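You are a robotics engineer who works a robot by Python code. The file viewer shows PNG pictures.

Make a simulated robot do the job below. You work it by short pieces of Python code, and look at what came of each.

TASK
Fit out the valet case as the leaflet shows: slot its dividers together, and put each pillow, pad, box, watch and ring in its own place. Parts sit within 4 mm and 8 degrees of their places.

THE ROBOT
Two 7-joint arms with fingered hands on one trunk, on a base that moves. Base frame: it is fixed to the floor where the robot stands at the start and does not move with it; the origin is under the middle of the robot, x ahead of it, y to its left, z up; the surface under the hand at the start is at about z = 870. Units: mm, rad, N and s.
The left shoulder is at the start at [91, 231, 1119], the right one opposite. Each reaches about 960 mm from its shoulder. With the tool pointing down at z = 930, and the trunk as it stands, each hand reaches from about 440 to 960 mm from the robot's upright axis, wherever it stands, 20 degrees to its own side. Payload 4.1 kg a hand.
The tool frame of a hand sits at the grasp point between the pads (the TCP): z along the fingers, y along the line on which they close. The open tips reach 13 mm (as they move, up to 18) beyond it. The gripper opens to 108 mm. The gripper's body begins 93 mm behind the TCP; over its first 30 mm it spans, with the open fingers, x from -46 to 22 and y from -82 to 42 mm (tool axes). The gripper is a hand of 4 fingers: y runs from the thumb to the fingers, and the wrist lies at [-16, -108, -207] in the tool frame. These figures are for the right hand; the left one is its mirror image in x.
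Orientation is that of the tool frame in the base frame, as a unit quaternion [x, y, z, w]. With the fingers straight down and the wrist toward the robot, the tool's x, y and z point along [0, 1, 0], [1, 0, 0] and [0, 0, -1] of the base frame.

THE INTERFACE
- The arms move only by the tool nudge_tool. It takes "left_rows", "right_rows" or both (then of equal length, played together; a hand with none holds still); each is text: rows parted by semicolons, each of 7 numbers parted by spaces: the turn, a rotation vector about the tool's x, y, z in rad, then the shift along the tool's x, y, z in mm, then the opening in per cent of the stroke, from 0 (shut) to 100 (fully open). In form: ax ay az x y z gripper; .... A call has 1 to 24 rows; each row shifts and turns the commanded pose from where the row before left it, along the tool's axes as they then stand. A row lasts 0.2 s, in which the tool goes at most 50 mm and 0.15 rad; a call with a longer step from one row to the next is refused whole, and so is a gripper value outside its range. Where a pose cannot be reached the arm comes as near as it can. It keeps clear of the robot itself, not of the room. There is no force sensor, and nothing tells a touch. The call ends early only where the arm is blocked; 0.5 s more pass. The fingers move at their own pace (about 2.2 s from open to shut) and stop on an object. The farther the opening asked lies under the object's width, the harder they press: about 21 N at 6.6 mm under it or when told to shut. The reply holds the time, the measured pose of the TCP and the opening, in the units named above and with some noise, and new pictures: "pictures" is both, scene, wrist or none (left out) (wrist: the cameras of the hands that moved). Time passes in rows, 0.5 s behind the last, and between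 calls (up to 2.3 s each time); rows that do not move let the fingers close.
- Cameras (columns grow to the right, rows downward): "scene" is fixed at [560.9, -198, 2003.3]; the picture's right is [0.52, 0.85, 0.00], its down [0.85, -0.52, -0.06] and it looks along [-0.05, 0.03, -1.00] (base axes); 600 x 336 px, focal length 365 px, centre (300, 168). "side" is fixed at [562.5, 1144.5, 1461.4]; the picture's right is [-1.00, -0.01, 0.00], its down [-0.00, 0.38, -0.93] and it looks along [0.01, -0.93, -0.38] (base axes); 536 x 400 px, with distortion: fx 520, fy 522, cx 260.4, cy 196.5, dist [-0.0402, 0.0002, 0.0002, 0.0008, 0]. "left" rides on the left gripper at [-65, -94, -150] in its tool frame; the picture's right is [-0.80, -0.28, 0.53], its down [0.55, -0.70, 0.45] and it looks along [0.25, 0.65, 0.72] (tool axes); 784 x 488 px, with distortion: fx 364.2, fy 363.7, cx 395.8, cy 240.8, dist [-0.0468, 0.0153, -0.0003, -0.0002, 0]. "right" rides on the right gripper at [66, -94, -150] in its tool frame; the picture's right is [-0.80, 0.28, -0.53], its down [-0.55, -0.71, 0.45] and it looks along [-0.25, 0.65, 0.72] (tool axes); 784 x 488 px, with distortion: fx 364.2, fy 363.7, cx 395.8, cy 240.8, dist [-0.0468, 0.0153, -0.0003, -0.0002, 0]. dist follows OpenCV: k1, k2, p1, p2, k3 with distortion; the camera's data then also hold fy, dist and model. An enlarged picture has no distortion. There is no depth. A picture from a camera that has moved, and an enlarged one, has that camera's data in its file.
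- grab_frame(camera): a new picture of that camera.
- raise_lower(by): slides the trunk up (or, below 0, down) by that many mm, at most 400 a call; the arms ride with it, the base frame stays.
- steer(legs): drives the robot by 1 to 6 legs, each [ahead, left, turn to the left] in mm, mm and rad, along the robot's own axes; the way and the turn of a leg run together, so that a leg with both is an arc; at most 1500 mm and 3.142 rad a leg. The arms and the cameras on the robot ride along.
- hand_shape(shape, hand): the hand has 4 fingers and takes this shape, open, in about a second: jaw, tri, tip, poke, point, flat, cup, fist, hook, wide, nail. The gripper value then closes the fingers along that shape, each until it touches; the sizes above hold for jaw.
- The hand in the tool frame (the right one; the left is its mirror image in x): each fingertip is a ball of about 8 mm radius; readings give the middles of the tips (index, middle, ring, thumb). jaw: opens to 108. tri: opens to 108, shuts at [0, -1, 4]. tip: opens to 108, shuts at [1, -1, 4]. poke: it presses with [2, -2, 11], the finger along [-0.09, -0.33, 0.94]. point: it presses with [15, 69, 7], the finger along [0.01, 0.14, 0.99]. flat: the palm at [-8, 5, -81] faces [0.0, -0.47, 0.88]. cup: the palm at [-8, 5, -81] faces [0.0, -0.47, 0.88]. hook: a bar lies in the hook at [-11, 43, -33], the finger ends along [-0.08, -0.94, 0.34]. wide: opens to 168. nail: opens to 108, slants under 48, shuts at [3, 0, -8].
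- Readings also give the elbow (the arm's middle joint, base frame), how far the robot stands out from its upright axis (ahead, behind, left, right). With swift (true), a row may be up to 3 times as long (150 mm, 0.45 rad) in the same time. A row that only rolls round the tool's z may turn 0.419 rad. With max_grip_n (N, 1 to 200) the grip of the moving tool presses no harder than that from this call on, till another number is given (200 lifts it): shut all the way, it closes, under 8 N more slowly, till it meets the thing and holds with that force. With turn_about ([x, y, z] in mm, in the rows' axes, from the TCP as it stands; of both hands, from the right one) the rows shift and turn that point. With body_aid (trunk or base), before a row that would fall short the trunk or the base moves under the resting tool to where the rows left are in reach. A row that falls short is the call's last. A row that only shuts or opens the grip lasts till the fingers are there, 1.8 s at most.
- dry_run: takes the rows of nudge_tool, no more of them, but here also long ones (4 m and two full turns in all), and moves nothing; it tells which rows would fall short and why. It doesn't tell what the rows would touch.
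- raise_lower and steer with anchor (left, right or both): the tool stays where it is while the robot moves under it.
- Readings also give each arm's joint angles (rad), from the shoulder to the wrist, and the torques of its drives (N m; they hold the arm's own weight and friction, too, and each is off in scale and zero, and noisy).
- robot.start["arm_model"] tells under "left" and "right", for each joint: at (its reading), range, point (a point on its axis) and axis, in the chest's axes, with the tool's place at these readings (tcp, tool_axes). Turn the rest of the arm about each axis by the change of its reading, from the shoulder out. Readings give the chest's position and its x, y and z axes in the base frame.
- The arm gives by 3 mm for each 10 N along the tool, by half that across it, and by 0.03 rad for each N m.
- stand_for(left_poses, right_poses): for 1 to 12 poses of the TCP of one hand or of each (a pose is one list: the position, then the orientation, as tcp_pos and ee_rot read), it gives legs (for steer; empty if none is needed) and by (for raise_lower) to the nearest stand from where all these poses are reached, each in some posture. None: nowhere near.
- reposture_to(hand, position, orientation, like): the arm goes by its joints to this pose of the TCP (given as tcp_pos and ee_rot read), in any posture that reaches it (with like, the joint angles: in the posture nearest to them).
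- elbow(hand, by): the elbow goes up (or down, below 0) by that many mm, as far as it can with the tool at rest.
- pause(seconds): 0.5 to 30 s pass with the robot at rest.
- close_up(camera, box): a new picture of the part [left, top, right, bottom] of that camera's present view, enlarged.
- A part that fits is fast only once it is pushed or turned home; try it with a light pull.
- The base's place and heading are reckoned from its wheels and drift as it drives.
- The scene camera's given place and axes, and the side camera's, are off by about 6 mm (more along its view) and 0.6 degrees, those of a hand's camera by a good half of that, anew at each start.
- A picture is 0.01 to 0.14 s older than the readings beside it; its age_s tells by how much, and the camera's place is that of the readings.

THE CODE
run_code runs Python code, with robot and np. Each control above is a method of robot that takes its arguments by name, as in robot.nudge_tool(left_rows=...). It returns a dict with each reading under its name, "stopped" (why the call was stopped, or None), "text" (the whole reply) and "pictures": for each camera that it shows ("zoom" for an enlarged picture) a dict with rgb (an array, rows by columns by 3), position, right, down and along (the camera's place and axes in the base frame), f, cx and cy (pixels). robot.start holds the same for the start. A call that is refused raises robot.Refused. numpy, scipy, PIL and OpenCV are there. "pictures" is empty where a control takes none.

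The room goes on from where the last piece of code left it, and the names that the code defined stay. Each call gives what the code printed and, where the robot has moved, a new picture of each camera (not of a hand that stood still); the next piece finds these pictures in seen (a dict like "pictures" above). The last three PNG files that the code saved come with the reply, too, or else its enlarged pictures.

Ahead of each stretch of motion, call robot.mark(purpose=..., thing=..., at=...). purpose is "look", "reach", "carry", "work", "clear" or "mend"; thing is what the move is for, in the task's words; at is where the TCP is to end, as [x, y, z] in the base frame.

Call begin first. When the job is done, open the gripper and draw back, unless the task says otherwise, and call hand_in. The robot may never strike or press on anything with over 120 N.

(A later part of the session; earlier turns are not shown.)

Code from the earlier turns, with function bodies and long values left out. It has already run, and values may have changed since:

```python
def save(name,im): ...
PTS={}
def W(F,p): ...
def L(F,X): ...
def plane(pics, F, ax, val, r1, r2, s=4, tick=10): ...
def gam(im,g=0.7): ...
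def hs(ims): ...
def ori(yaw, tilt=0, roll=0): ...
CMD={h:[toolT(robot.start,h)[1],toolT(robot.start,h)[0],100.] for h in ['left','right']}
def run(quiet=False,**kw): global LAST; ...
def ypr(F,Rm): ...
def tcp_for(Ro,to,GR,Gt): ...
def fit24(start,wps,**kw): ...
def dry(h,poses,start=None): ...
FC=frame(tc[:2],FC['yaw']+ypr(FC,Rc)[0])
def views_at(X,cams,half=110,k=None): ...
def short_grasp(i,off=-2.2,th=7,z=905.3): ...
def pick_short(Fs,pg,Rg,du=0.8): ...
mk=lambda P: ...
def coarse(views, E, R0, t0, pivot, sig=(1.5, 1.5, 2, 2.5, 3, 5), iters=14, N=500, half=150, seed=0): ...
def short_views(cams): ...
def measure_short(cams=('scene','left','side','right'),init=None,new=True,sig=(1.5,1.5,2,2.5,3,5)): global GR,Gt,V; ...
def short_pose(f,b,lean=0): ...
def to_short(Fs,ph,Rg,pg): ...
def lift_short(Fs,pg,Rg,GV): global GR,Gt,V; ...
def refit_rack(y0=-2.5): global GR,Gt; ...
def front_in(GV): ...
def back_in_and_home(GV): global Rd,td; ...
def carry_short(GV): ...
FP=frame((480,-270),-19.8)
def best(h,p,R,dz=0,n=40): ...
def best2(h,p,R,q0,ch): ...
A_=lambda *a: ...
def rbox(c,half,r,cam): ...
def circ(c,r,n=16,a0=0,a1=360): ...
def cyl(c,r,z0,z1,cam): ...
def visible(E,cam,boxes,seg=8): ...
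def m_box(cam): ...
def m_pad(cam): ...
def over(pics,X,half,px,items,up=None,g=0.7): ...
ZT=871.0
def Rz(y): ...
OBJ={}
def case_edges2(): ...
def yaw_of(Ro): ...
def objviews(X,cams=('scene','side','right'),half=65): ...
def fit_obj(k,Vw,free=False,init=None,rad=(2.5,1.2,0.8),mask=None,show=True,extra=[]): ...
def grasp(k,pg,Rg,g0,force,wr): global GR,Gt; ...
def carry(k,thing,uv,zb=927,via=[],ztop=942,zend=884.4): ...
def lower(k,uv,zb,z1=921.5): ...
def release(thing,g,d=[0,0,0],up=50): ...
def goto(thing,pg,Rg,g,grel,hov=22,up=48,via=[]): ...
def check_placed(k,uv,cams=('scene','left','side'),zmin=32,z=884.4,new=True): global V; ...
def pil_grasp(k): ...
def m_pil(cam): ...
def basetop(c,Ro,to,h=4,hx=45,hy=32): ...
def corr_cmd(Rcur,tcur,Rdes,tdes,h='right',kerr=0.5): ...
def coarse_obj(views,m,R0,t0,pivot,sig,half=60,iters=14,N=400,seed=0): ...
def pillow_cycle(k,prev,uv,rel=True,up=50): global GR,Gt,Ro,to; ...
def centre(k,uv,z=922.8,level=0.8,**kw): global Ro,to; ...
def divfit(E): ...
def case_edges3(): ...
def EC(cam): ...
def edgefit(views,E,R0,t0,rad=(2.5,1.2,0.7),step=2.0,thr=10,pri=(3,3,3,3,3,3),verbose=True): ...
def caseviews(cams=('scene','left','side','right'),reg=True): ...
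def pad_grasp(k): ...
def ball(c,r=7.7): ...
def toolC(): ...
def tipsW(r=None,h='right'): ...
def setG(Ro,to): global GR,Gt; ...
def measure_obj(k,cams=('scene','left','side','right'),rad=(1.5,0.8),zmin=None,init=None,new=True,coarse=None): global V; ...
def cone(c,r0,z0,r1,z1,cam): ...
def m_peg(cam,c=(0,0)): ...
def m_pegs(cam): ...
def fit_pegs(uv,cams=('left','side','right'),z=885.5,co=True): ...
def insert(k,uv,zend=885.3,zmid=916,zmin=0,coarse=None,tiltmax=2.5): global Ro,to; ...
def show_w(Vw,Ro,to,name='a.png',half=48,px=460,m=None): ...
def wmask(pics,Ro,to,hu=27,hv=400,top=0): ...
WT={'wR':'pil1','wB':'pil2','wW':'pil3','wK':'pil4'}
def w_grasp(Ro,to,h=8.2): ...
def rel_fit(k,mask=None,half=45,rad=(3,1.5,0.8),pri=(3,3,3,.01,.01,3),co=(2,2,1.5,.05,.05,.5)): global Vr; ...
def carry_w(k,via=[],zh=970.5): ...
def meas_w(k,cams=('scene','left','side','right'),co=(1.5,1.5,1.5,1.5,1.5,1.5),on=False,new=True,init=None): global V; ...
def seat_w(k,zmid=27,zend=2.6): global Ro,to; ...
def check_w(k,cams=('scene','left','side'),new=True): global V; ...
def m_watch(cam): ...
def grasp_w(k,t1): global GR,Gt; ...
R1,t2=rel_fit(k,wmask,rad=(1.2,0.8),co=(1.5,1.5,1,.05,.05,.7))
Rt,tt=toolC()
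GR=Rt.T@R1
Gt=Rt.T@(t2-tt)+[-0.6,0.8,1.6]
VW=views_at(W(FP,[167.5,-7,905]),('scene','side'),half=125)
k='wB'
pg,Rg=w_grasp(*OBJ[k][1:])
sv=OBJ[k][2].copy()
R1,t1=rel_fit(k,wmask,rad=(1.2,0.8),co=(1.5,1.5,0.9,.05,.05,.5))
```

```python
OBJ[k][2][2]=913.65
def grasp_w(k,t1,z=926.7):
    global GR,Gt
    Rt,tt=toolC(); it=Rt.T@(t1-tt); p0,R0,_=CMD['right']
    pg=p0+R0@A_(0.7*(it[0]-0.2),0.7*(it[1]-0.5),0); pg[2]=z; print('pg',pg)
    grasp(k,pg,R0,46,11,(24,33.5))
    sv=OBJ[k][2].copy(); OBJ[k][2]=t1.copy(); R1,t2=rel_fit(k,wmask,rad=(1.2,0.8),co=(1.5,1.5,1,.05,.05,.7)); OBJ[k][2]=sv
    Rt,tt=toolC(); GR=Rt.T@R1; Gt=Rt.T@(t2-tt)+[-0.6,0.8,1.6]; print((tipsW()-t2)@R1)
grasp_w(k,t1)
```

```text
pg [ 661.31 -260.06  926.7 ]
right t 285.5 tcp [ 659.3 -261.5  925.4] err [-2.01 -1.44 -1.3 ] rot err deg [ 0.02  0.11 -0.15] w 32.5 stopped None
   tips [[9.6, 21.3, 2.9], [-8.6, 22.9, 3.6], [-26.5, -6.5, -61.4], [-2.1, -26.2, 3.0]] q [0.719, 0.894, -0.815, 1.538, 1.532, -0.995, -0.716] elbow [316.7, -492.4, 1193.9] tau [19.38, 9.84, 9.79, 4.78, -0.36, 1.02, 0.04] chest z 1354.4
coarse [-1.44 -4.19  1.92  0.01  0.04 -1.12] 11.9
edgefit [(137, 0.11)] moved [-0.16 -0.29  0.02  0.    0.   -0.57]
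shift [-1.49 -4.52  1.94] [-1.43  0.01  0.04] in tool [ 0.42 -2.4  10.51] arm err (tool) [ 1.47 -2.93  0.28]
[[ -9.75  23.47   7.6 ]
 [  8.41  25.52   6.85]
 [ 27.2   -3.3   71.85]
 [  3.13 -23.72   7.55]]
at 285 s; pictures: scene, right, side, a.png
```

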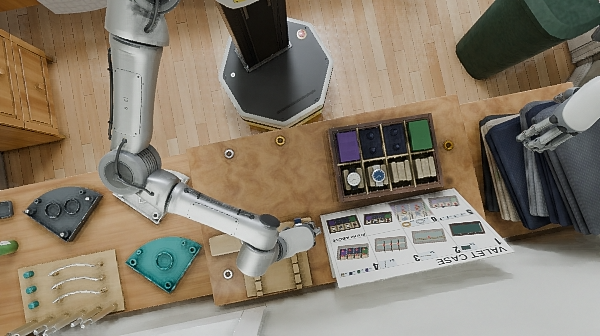

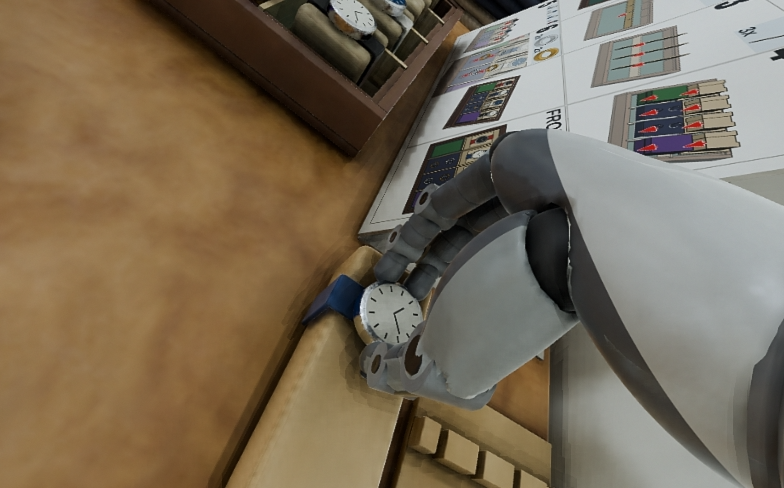

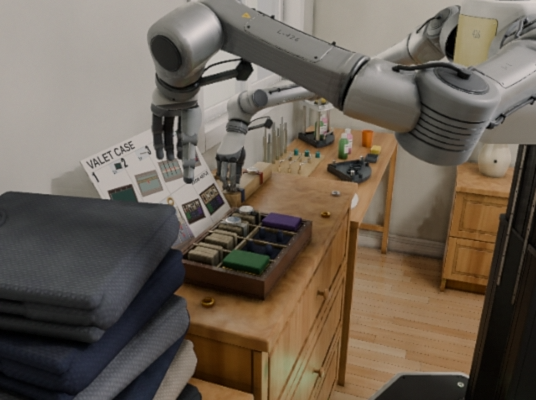

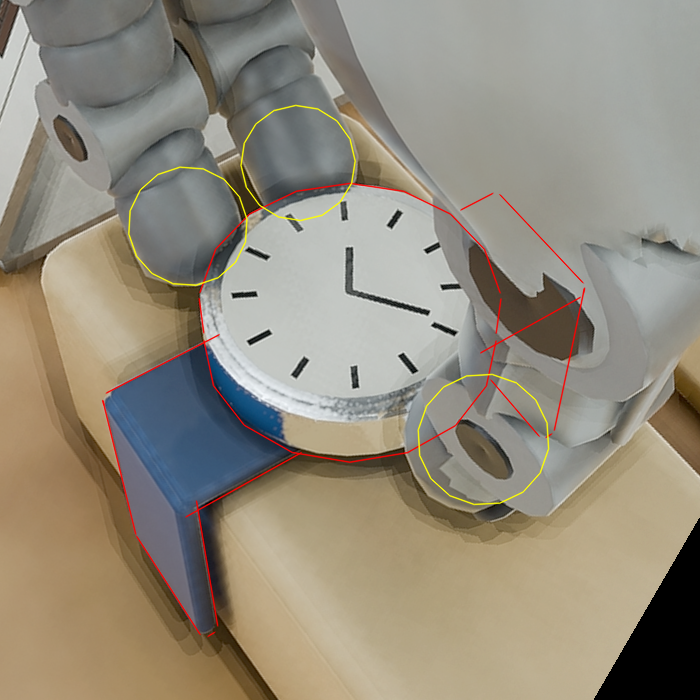

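```python
def carry_w(k,via=[],zh=971.5):
    _,Rp,tp=OBJ[WT[k]]; pH,RH=tcp_for(Rp,np.r_[tp[:2],zh],GR,Gt); pH=pH+FC['R']@A_(0,1.0,0); p0,R0,_=CMD['right']
    robot.mark(purpose='carry',thing='watch',at=(pH+[0,0,934-zh]).tolist())
    pr=fit24(CMD['right'],[(p0+[0,0,30],R0,0,12),(p0+[0,0,76],R0,0,24)]+via+[(pH+[0,0,24],RH,0,40),(pH,RH,0,9)],acc=7,vend=2,v0=1,blend=[0,30]+[50]*len(via)+[16])
    d=dry('right',pr); print(len(pr),d); assert 'every row' in d
    run(right=pr)
Gt[1]+=1.0
carry_w(k,via=[(W(FP,[115,115,1004]),CMD['right'][1],0,36)]); Ro,to=meas_w(k,('left','side','right'))
```

```text
20 every row is in reach
right t 290.7 tcp [666.1  83.  982.9] err [-2.94 -0.95 -0.71] rot err deg [ 0.04 -0.18 -0.02] w 29.6 stopped None
   tips [[9.5, 20.5, 4.0], [-9.8, 21.6, 4.2], [-27.5, -5.0, -71.0], [-2.4, -26.0, 3.3]] q [1.007, 0.368, -1.023, 1.485, 1.075, -1.021, -0.056] elbow [421.1, -290.5, 1180.6] tau [22.59, 2.53, 9.3, 5.8, -0.67, 1.07, 0.03] chest z 1351.5
left edgefit [(1093, 0.1)] moved [ 1.13  0.3   0.91  0.02 -0.2   0.2 ]
right edgefit [(716, 0.06)] moved [-0.91 -0.04  1.14 -0.24  0.28  0.03]
coarse [ 0.5   0.49 -1.4  -1.1  -0.04 -1.17] 37.8
edgefit [(157, 0.2), (172, 0.19), (142, 0.07)] moved [ 0.11 -0.03  0.    0.48  0.52 -0.5 ]
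wB on pillow [-0.23 -1.05 37.26] ypr [-1.27 -1.06  0.33] leg ends [-29.73  -1.02] [28.85 -2.32] tips [[-11.37  20.08   9.77]
 [  7.85  22.15   9.67]
 [  2.85 -25.77   9.83]] arm err [-0.85 -2.37 -1.31]
at 291 s; pictures: scene, right, side, a.png
```

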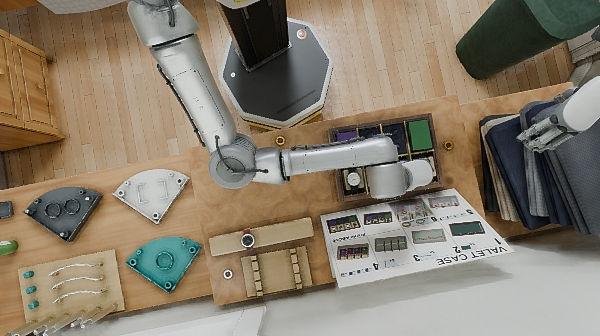

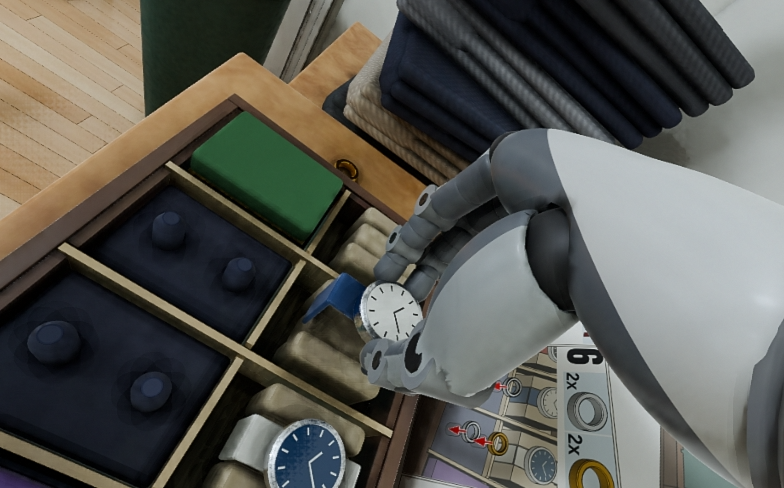

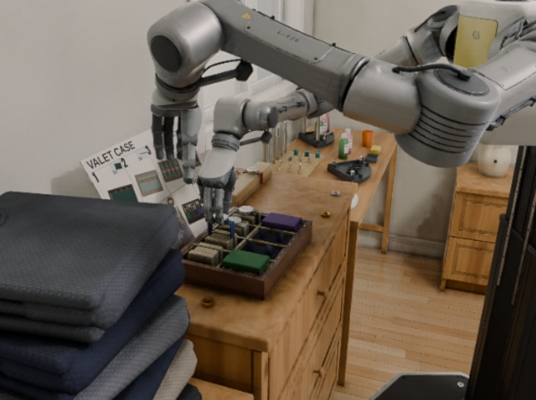

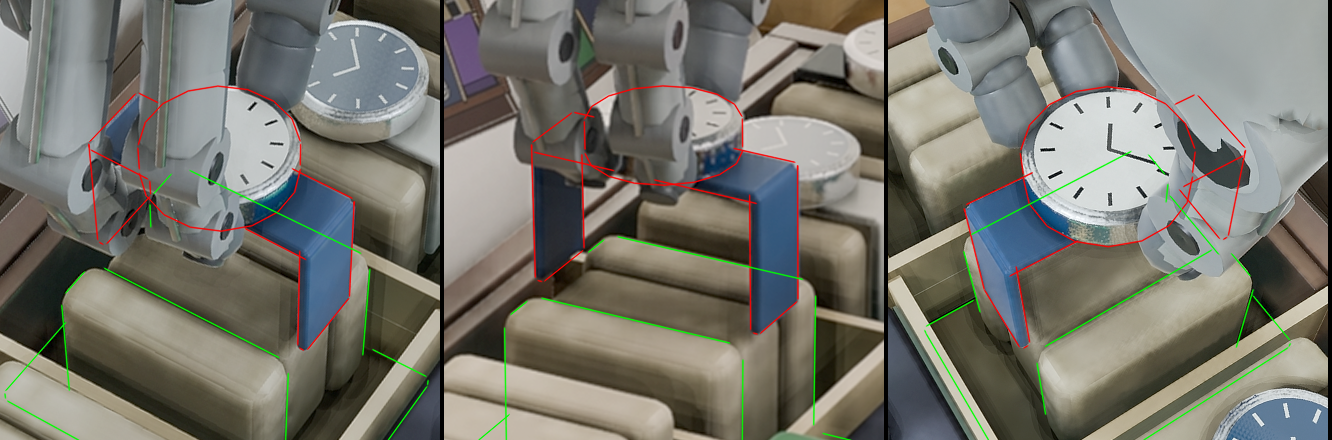

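```python
print(seat_w(k,zend=2.1))
```

```text
left edgefit [(1069, 0.1)] moved [ 1.17  0.34  0.82  0.01 -0.21  0.2 ]
right edgefit [(652, 0.04)] moved [-0.91 -0.41  0.84 -0.05  0.12  0.01]
coarse [-0.13  0.26  0.36 -0.84  0.33 -0.25] 30.5
edgefit [(140, 0.14), (146, 0.2), (127, 0.11)] moved [ 0.06 -0.1  -0.13  1.64  0.04 -0.06]
wB on pillow [ 1.55  0.93 25.88] ypr [-0.54 -1.07  1.02] leg ends [-28.35   0.6 ] [30.24  0.02] tips [[-11.5   19.95   9.39]
 [  7.44  21.49   9.81]
 [  2.62 -24.48  11.56]] arm err [ 0.62 -1.97 -2.65]
right t 293.7 tcp [667.2  84.  947.8] err [-1.5  -0.99 -1.77] rot err deg [-0.16 -0.02  0.02] w 30.3 stopped None
   tips [[9.5, 20.5, 4.0], [-9.5, 21.0, 3.9], [-27.5, -5.0, -71.0], [-1.6, -25.3, 3.3]] q [0.979, 0.335, -1.045, 1.414, 1.077, -0.972, -0.122] elbow [415.5, -282.4, 1167.1] tau [22.29, 2.77, 8.88, 5.68, -0.76, 1.13, 0.04] chest z 1351.5
left edgefit [(1056, 0.08)] moved [ 0.94  0.21  0.56 -0.04 -0.19  0.15]
right edgefit [(547, 0.05)] moved [ 0.21  1.39  1.34 -0.07 -0.08 -0.01]
coarse [-0.52 -2.04 -0.07 -0.83 -0.68  0.98] 19.5
edgefit [(105, 0.19), (88, 0.33), (99, 0.17)] moved [ 0.25 -0.09 -0.45  0.85 -0.51 -2.08]
wB on pillow [-0.59  0.8   2.76] ypr [-0.73 -1.27  0.31] leg ends [-30.08   0.42] [28.52 -0.33] tips [[-11.3   22.    10.15]
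 [  7.64  23.6   10.33]
 [  2.45 -23.08  10.03]] arm err [-0.24  0.68 -1.52]
True
at 294 s; pictures: scene, right, side, a.png
```

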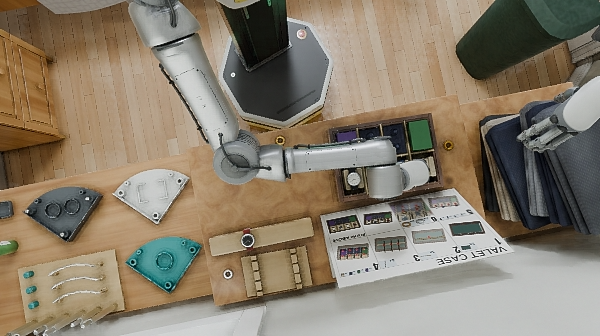

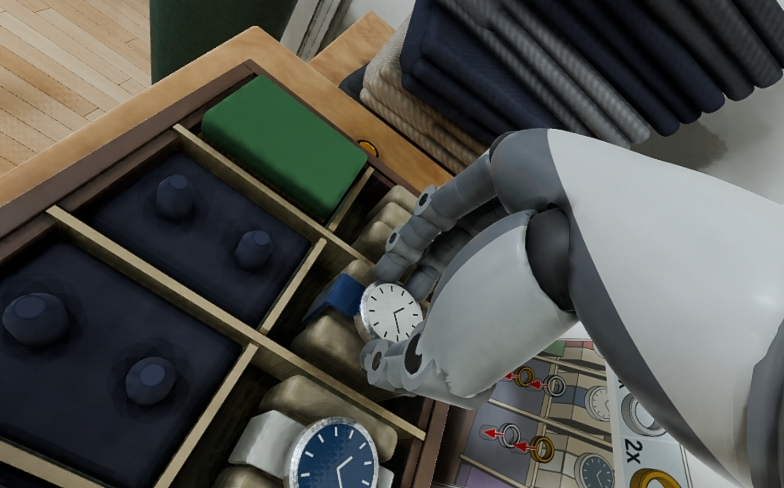

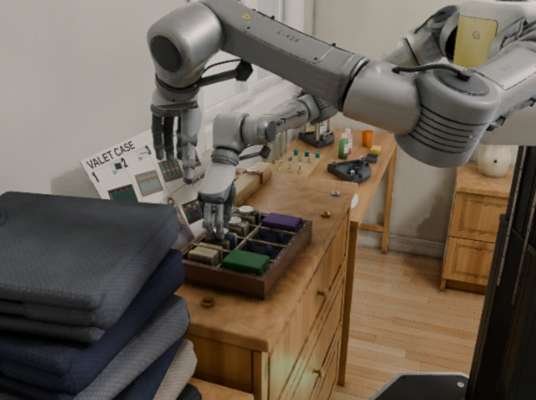

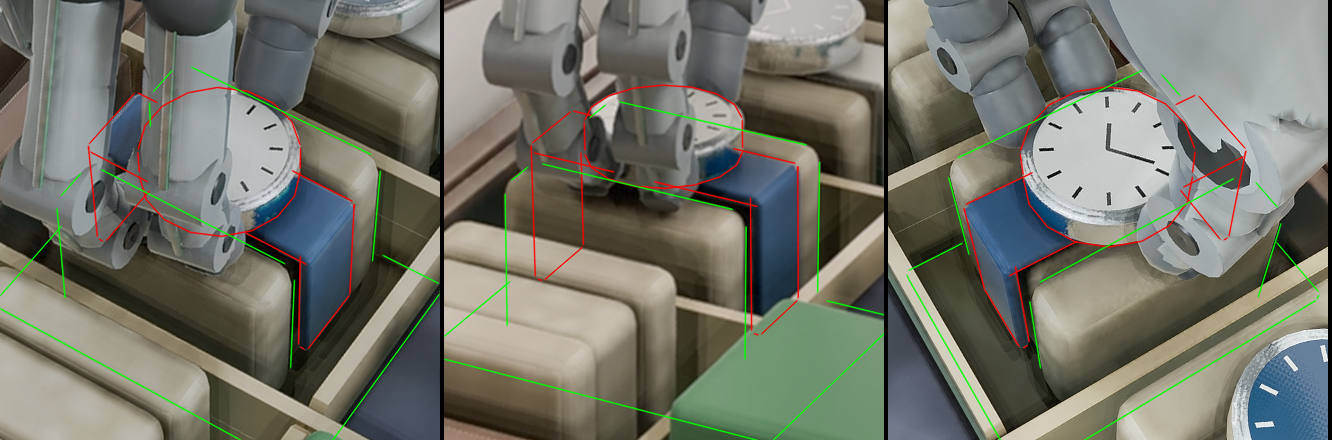

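```python
release('watch',43)
k='wR'; OBJ[k][2][2]=913.65; pg,Rg=w_grasp(*OBJ[k][1:])
goto('watch',pg,Rg,46,43,hov=20,up=38)
DARK=False; check_w('wB'); DARK=True
sv=OBJ[k][2].copy(); OBJ[k][2]=sv+[0,0,1.2]; R1,t1=rel_fit(k,wmask,rad=(1.2,0.8),co=(1.5,1.5,0.9,.05,.05,.5)); OBJ[k][2]=sv
```

```text
19 every row is in reach
right t 300.1 tcp [ 610.2 -406.3  943.3] err [ 1.97  1.05 -2.35] rot err deg [-0.21  0.15 -0.21] w 49.1 stopped None
   tips [[10.4, 33.1, 4.2], [-9.6, 32.2, 5.1], [-27.3, -7.7, -60.4], [-3.2, -33.1, 2.5]] q [0.583, 1.133, -0.693, 1.531, 1.782, -1.054, -1.0] elbow [254.0, -556.1, 1234.1] tau [16.66, 14.2, 9.23, 3.37, -0.07, 0.57, -0.06] chest z 1353.7
case moved? [-0.04 -0.01] [0.]
left edgefit [(1205, 0.08)] moved [ 0.14 -0.32 -0.02 -0.08 -0.22  0.21]
coarse [-0.55  0.52  1.31 -0.25  0.56 -1.54] 28.9
edgefit [(120, 0.24), (94, 0.11), (93, 0.2)] moved [ 0.04 -0.01  0.14  0.8  -0.03 -0.55]
PLACED wB on pillow [-0.59  0.49  1.46] case [ 47.39  34.66 933.  ] [-1.91  0.17  0.73]
coarse [-0.13 -1.5   0.23 -0.02  0.05  0.44] 21.7
edgefit [(209, 0.11)] moved [ 0.06  0.07 -0.1   0.    0.    0.27]
shift [-0.1  -1.41  0.13] [ 0.68 -0.02  0.05] in tool [ 1.1  -0.26 28.25] arm err (tool) [-1.46 -0.14  2.42]
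at 300 s; pictures: scene, right, side, b.png, a.png
```

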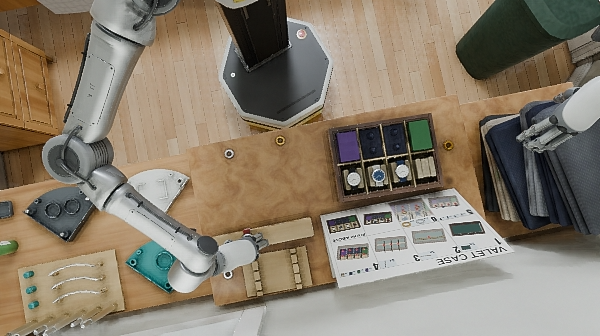

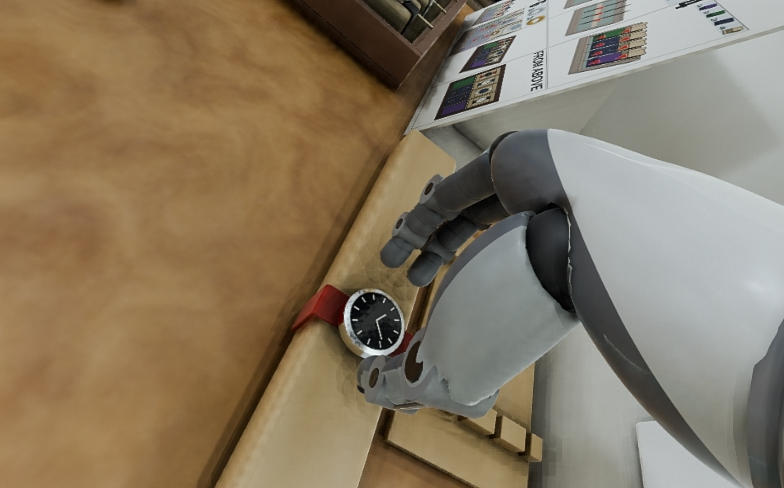

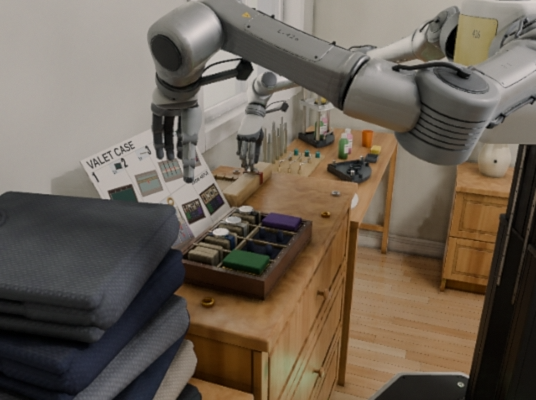

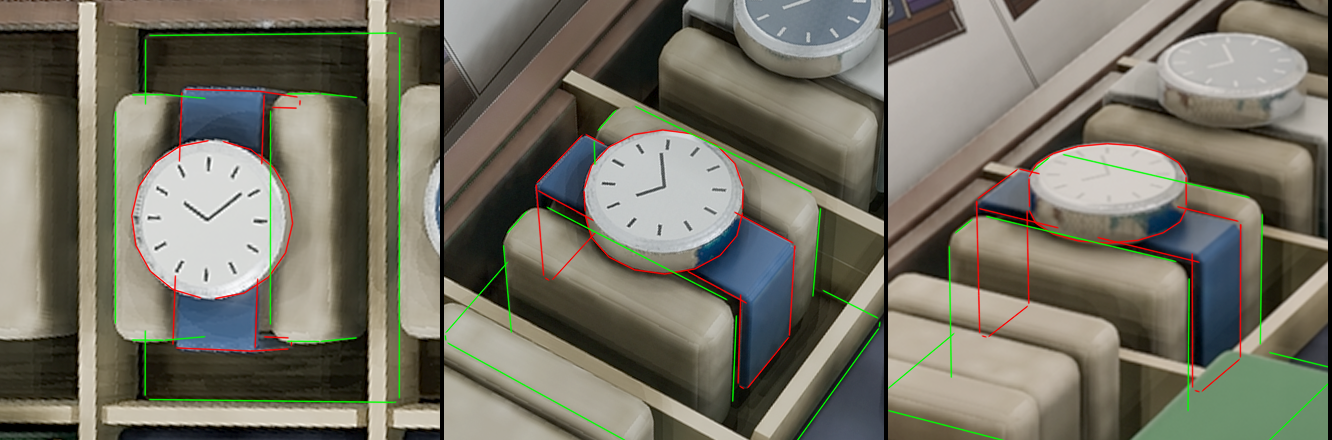

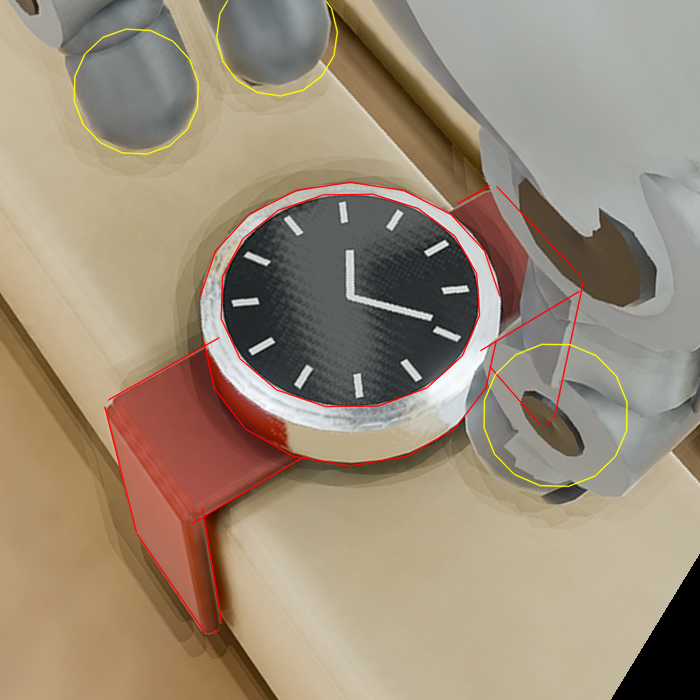

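```python
grasp_w(k,t1,927.2)
```

```text
pg [ 607.46 -407.64  927.2 ]
right t 302.3 tcp [ 607.4 -407.4  925.3] err [-0.06  0.24 -1.9 ] rot err deg [-0.07  0.25  0.01] w 30.4 stopped None
   tips [[10.2, 20.3, 4.4], [-9.7, 23.2, 4.4], [-26.9, -7.7, -61.3], [-1.7, -24.4, 2.6]] q [0.567, 1.11, -0.696, 1.506, 1.773, -1.042, -1.026] elbow [250.3, -554.0, 1221.3] tau [15.57, 14.41, 9.41, 3.84, -0.24, 0.57, -0.05] chest z 1353.6
coarse [ 0.51 -0.06 -0.54  0.    0.02 -0.35] 17.2
edgefit [(201, 0.16)] moved [ 0.13  0.15 -0.12  0.    0.    0.45]
shift [ 0.58  0.13 -0.66] [-0.01 -0.    0.02] in tool [-0.71 -0.3  10.92] arm err (tool) [-0.83  0.46  1.95]
[[-10.9   20.6    6.52]
 [  9.    23.51   6.48]
 [ 26.33  -7.31  72.18]
 [  1.02 -24.09   8.35]]
at 302 s; pictures: scene, right, side, a.png
```

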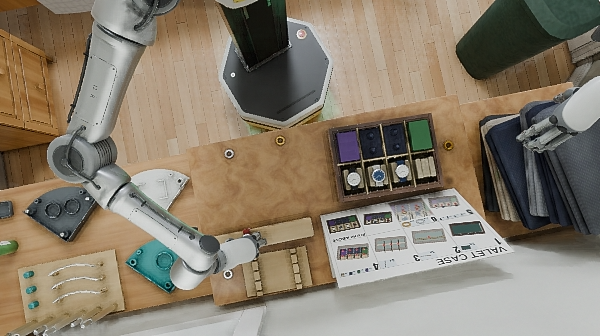

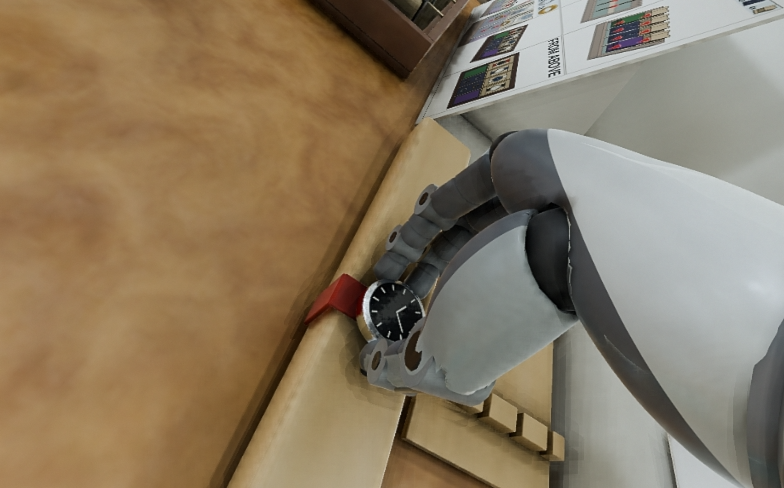

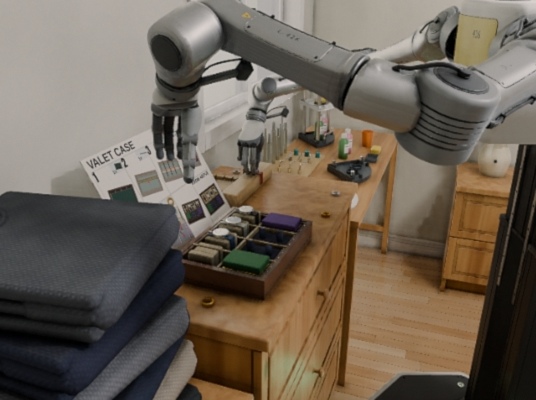

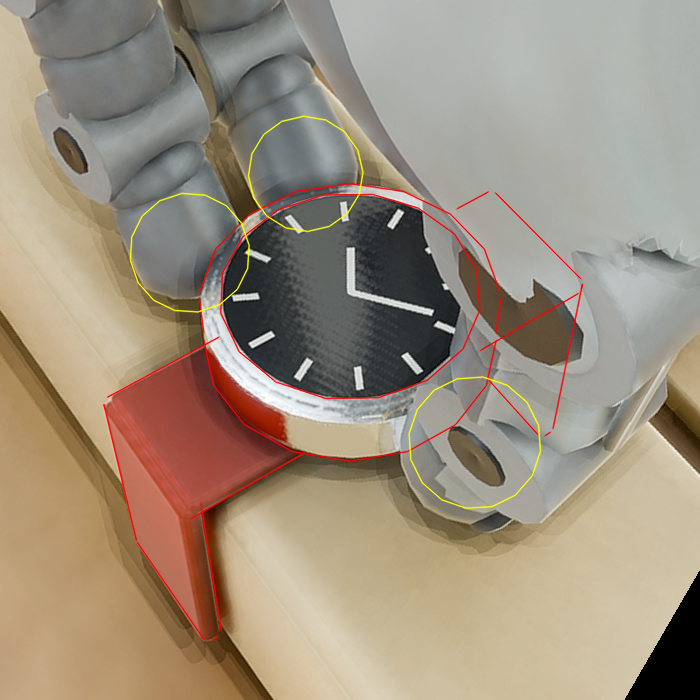

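```python
carry_w(k); Ro,to=meas_w(k,('left','side','right'))
```

```text
24 every row is in reach
right t 308.2 tcp [695.1 151.2 983.3] err [-0.11  0.93 -0.73] rot err deg [0.15 0.55 0.16] w 28.8 stopped None
   tips [[10.2, 20.0, 5.3], [-9.1, 22.8, 4.5], [-26.8, -4.0, -71.0], [-1.7, -24.4, 2.6]] q [1.126, 0.197, -1.063, 1.213, 1.124, -0.958, -0.086] elbow [438.5, -215.5, 1200.3] tau [23.37, 2.32, 8.82, 6.01, -0.77, 1.14, 0.0] chest z 1351.3
left edgefit [(1101, 0.09)] moved [ 2.09 -0.09  2.28 -0.22 -0.34  0.28]
right edgefit [(467, 0.06)] moved [-1.19 -0.02  0.73 -0.14  0.06  0.18]
coarse [ 0.84 -0.3   0.48 -0.7  -1.13  0.33] 50.1
edgefit [(197, 0.16), (220, 0.26), (205, 0.16)] moved [ 0.1  -0.12 -0.09  0.22  0.34 -0.24]
wR on pillow [-0.2  -0.09 38.73] ypr [ 0.54 -0.62 -0.56] leg ends [-29.16  -0.74] [29.43 -0.18] tips [[-12.46  19.93   7.26]
 [  6.86  22.67   7.75]
 [ -0.65 -24.53   9.3 ]] arm err [-1.26 -0.66 -1.68]
at 308 s; pictures: scene, right, side, a.png
```

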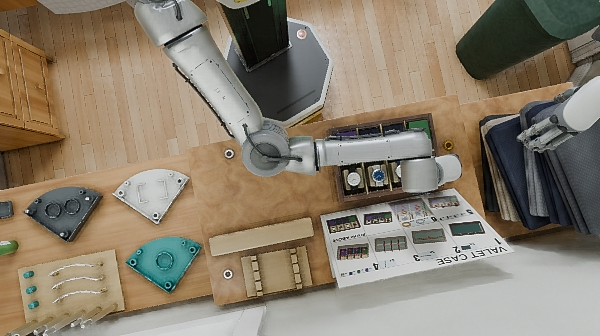

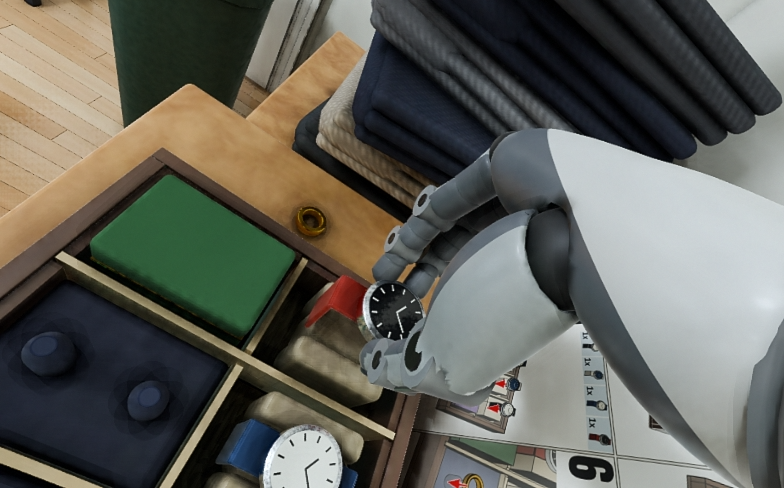

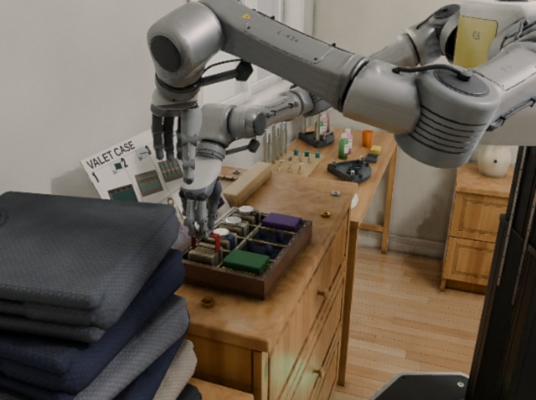

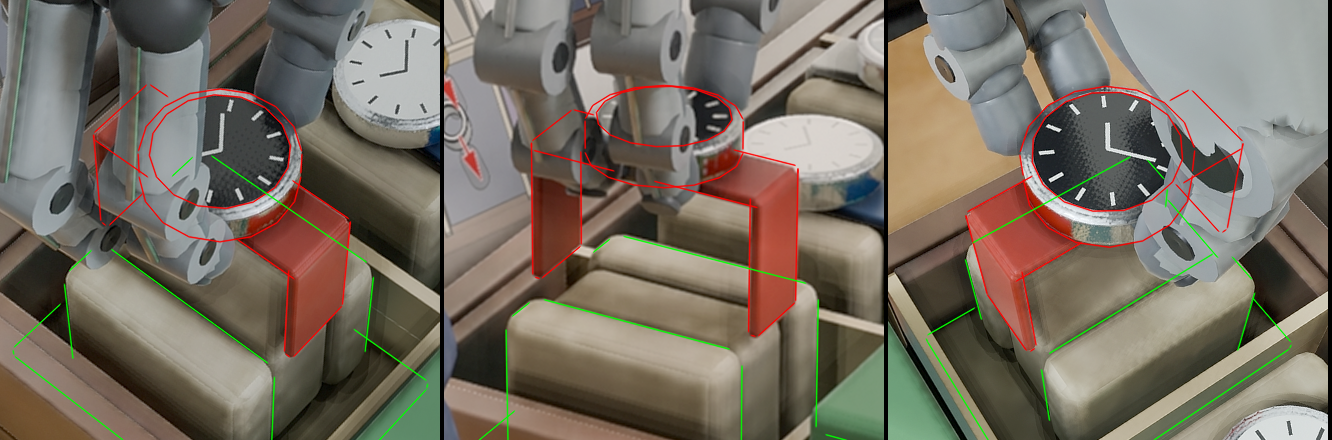

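```python
print(seat_w(k,zend=2.2))
Vg=views_at(PTS['gB'],('scene','left','side','right'),half=30)
save('c.png',hs([over(Vg[c],PTS['gB']-[0,0,4],24,440,[],up=FC['R'][:,0] if c=='scene' else [0,0,1],g=0.6) for c in Vg]))
```

```text
left edgefit [(1070, 0.08)] moved [ 2.16 -0.    2.38 -0.22 -0.34  0.29]
right edgefit [(457, 0.06)] moved [-1.1  -0.24  1.24 -0.08  0.14  0.09]
coarse [-0.42  0.29 -0.4  -0.61  0.25 -0.22] 45.8
edgefit [(184, 0.14), (203, 0.3), (203, 0.14)] moved [ 0.11 -0.04 -0.09  1.16  0.27  0.27]
wR on pillow [ 1.    0.15 27.14] ypr [-0.05 -0.76  0.29] leg ends [-28.48  -0.27] [30.12 -0.33] tips [[-12.23  19.71   7.63]
 [  7.08  22.46   8.34]
 [ -0.39 -24.74   9.76]] arm err [ 0.35 -0.91 -1.04]
right t 311.0 tcp [693.6 150.9 947.2] err [-1.01  0.13 -0.16] rot err deg [0.13 0.44 0.01] w 28.7 stopped None
   tips [[10.2, 20.0, 5.3], [-9.1, 22.8, 4.5], [-26.8, -4.0, -71.0], [-1.7, -24.4, 2.6]] q [1.093, 0.161, -1.079, 1.138, 1.11, -0.906, -0.124] elbow [426.2, -205.3, 1184.1] tau [22.13, 1.06, 7.51, 5.65, -0.73, 0.97, 0.12] chest z 1351.4
left edgefit [(1055, 0.08)] moved [ 2.14 -0.06  2.26 -0.22 -0.36  0.29]
right edgefit [(388, 0.05)] moved [-0.86  0.66  1.1  -0.17 -0.02  0.06]
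coarse [ 0.13 -0.93  0.27 -0.04 -0.98  0.19] 32.9
edgefit [(140, 0.13), (152, 0.24), (163, 0.14)] moved [-0.   -0.05 -0.03  0.38  0.47 -0.56]
wR on pillow [0.16 0.78 3.39] ypr [-0.25 -0.63 -0.51] leg ends [-28.84   0.53] [29.76  0.28] tips [[-12.47  20.67   7.51]
 [  6.84  23.47   8.  ]
 [ -0.52 -23.75   9.55]] arm err [-0.11  0.79 -0.11]
True
at 311 s; pictures: scene, right, side, a.png, c.png
```

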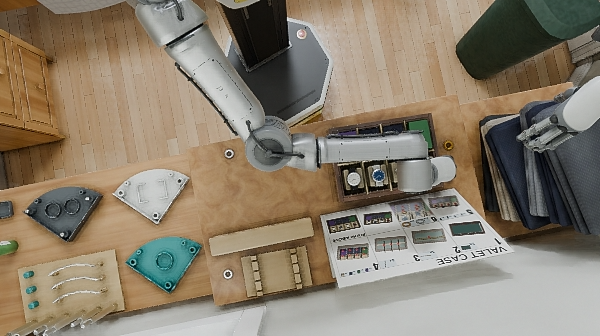

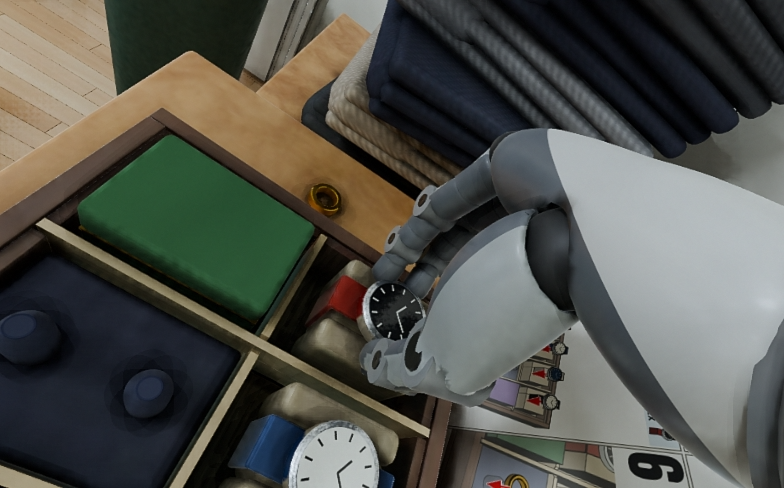

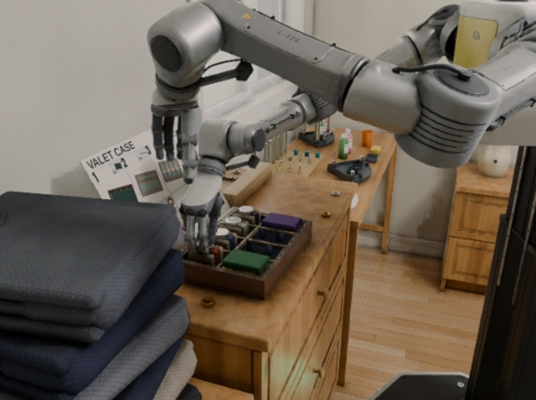

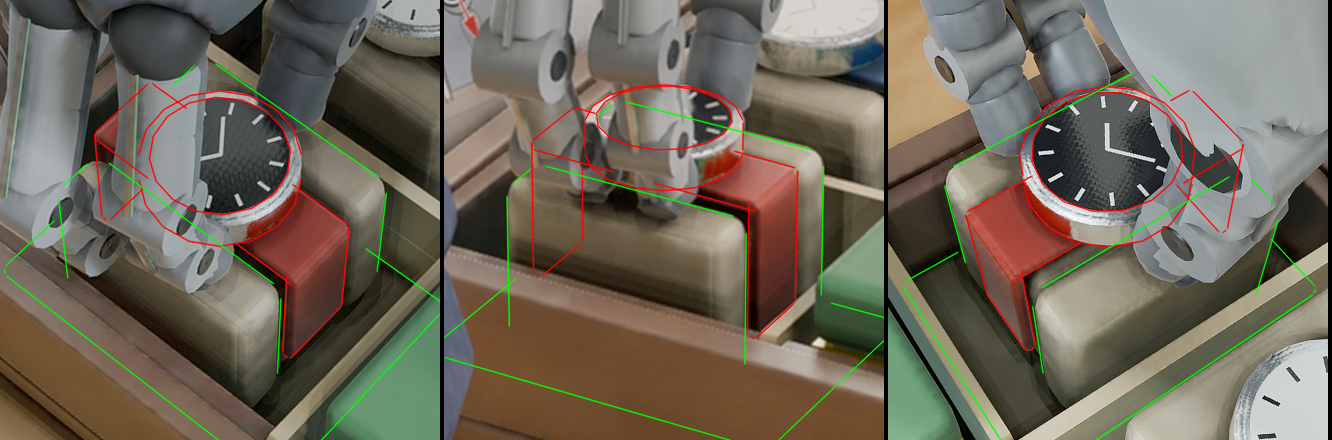

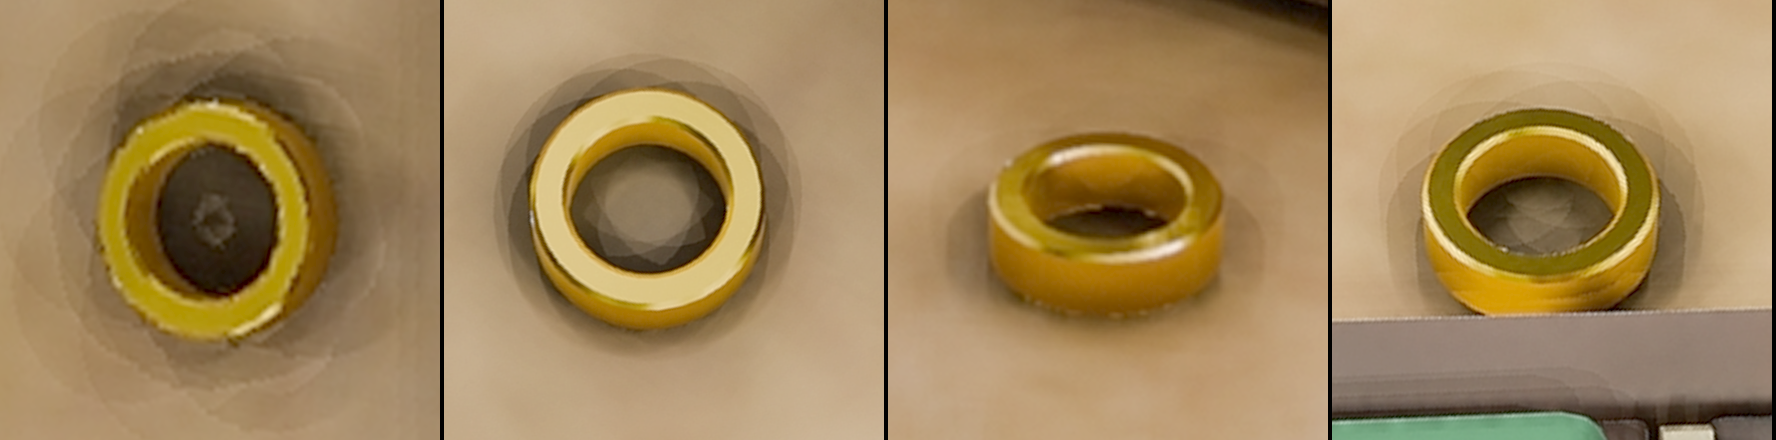

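```python
release('watch',43)
RP=dict(ro=12.6,ri=8.7,h=8.0,c=0.7)
def m_ring(cam):
    p=RP; az=np.degrees(np.arctan2(cam[1],cam[0])); el=np.arctan2(cam[2],np.hypot(cam[0],cam[1])); c=p['c']; s,k=np.sin(el)*c,np.cos(el)*c
    E=circ((0,0,p['h']-c+k),p['ro']-c+s,8,az+95,az+265)+circ((0,0,c-k),p['ro']-c+s,8,az-85,az+85)
    E+=circ((0,0,p['h']-c+k),p['ri']+c-s,6,az-60,az+60)
    if el<1.1: E+=cyl((0,0),p['ro'],1,p['h']-1,cam)
    return E
for r_ in('gB','gA','sA','sB'):
    Vg=views_at(PTS[r_],('scene','side'),half=30)
    if r_=='gB': Vq=caseviews(('left',)); 
    Ro,to=edgefit([(Vg[c],None) for c in Vg],m_ring,FP['R'],PTS[r_]*[1,1,0]+[0,0,ZT],rad=(1.5,0.8),step=1.2,pri=(3,3,.01,.01,.01,.01)); OBJ[r_]=[m_ring,Ro,to]; print(r_,to,L(FC,to),L(FP,to))
    if r_=='gB': save('a.png',hs([over(Vg[c],to+[0,0,4],20,500,[(m_ring,Ro,to,(255,0,0))],up=FC['R'][:,0] if c=='scene' else [0,0,1],g=0.6) for c in Vg]))
p0,R0,_=CMD['right']; g=OBJ['gB'][2]
for y in(-40,-22,-10,0,10,20,30,45,60):
    R=ori(y); print(y,dry('right',[[p0+[0,0,45],R0,43],[np.r_[g[:2],985],R,33],[np.r_[g[:2],878],R,33]]))
Vs=views_at(W(FC,[0,240,900]),('scene',),half=170); save('b.png',gam(plane(Vs['scene'],FC,'z',871,(-140,140),(120,360),3),0.7))
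```

```text
left edgefit [(1052, 0.08)] moved [ 2.14  0.02  2.27 -0.22 -0.35  0.29]
edgefit [(55, 0.19), (63, 0.28)] moved [0.02 0.36 0.   0.   0.   0.  ]
gB [681.18 263.96 871.  ] [ -9.33 206.9  871.  ] [  8.41 570.54 871.  ]
edgefit [(9, 0.2), (55, 0.08)] moved [0.03 0.66 0.   0.   0.   0.  ]
gA [ 399.91 -172.86  871.  ] [-103.58 -304.02  871.  ] [-108.26   64.27  871.  ]
edgefit [(51, 0.18), (48, 0.19)] moved [-0.28 -0.01  0.    0.    0.    0.  ]
sA [ 353.08 -329.67  871.  ] [ -87.33 -466.86  871.  ] [-99.21 -99.13 871.  ]
edgefit [(55, 0.15), (63, 0.5)] moved [ 0.16 -0.5   0.    0.    0.    0.  ]
sB [ 667.03 -518.71  871.  ] [ 274.9  -522.47  871.  ] [ 260.22 -170.65  871.  ]
-40 right hand would fall short: row 2, 3 (row 2: the arm would meet the robot's body; short by 18.0 mm and 0.297 rad; no clear posture reaches the last pose from here; it does with the base 71.0 mm ahead and 71.0 to the left and the trunk moved by -150.0; with body_aid the robot looks for a place from which the rows are in reach)
-22 right hand would fall short: row 2, 3 (row 2: the arm would meet the robot's body; short by 7.0 mm and 0.087 rad; the last pose is in reach with the trunk moved by -200.0 mm; with body_aid the robot looks for a place from which the rows are in reach)
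-10 right hand would fall short: row 3 (row 3: the arm would meet the robot's body; short by 94.0 mm and 0.0 rad; the last pose is in reach with the trunk moved by -100.0 mm; with body_aid the robot looks for a place from which the rows are in reach)
0 right hand would fall short: row 3 (row 3: the arm would meet the robot's body; short by 40.0 mm and 0.0 rad; the last pose is in reach with the trunk moved by -50.0 mm; with body_aid the robot looks for a place from which the rows are in reach)
10 right hand would fall short: row 3 (row 3: the arm would meet the robot's body; short by 9.0 mm and 0.0 rad; the last pose is in reach with the trunk moved by -50.0 mm; with body_aid the robot looks for a place from which the rows are in reach)
20 every row is in reach
30 every row is in reach
45 every row is in reach
60 right hand would fall short: row 3 (row 3: the arm is stretched; short by 13.0 mm and 0.0 rad; the last pose is in reach with the trunk moved by -50.0 mm; with body_aid the robot looks for a place from which the rows are in reach)
at 313 s; pictures: scene, right, side, a.png, b.png
```

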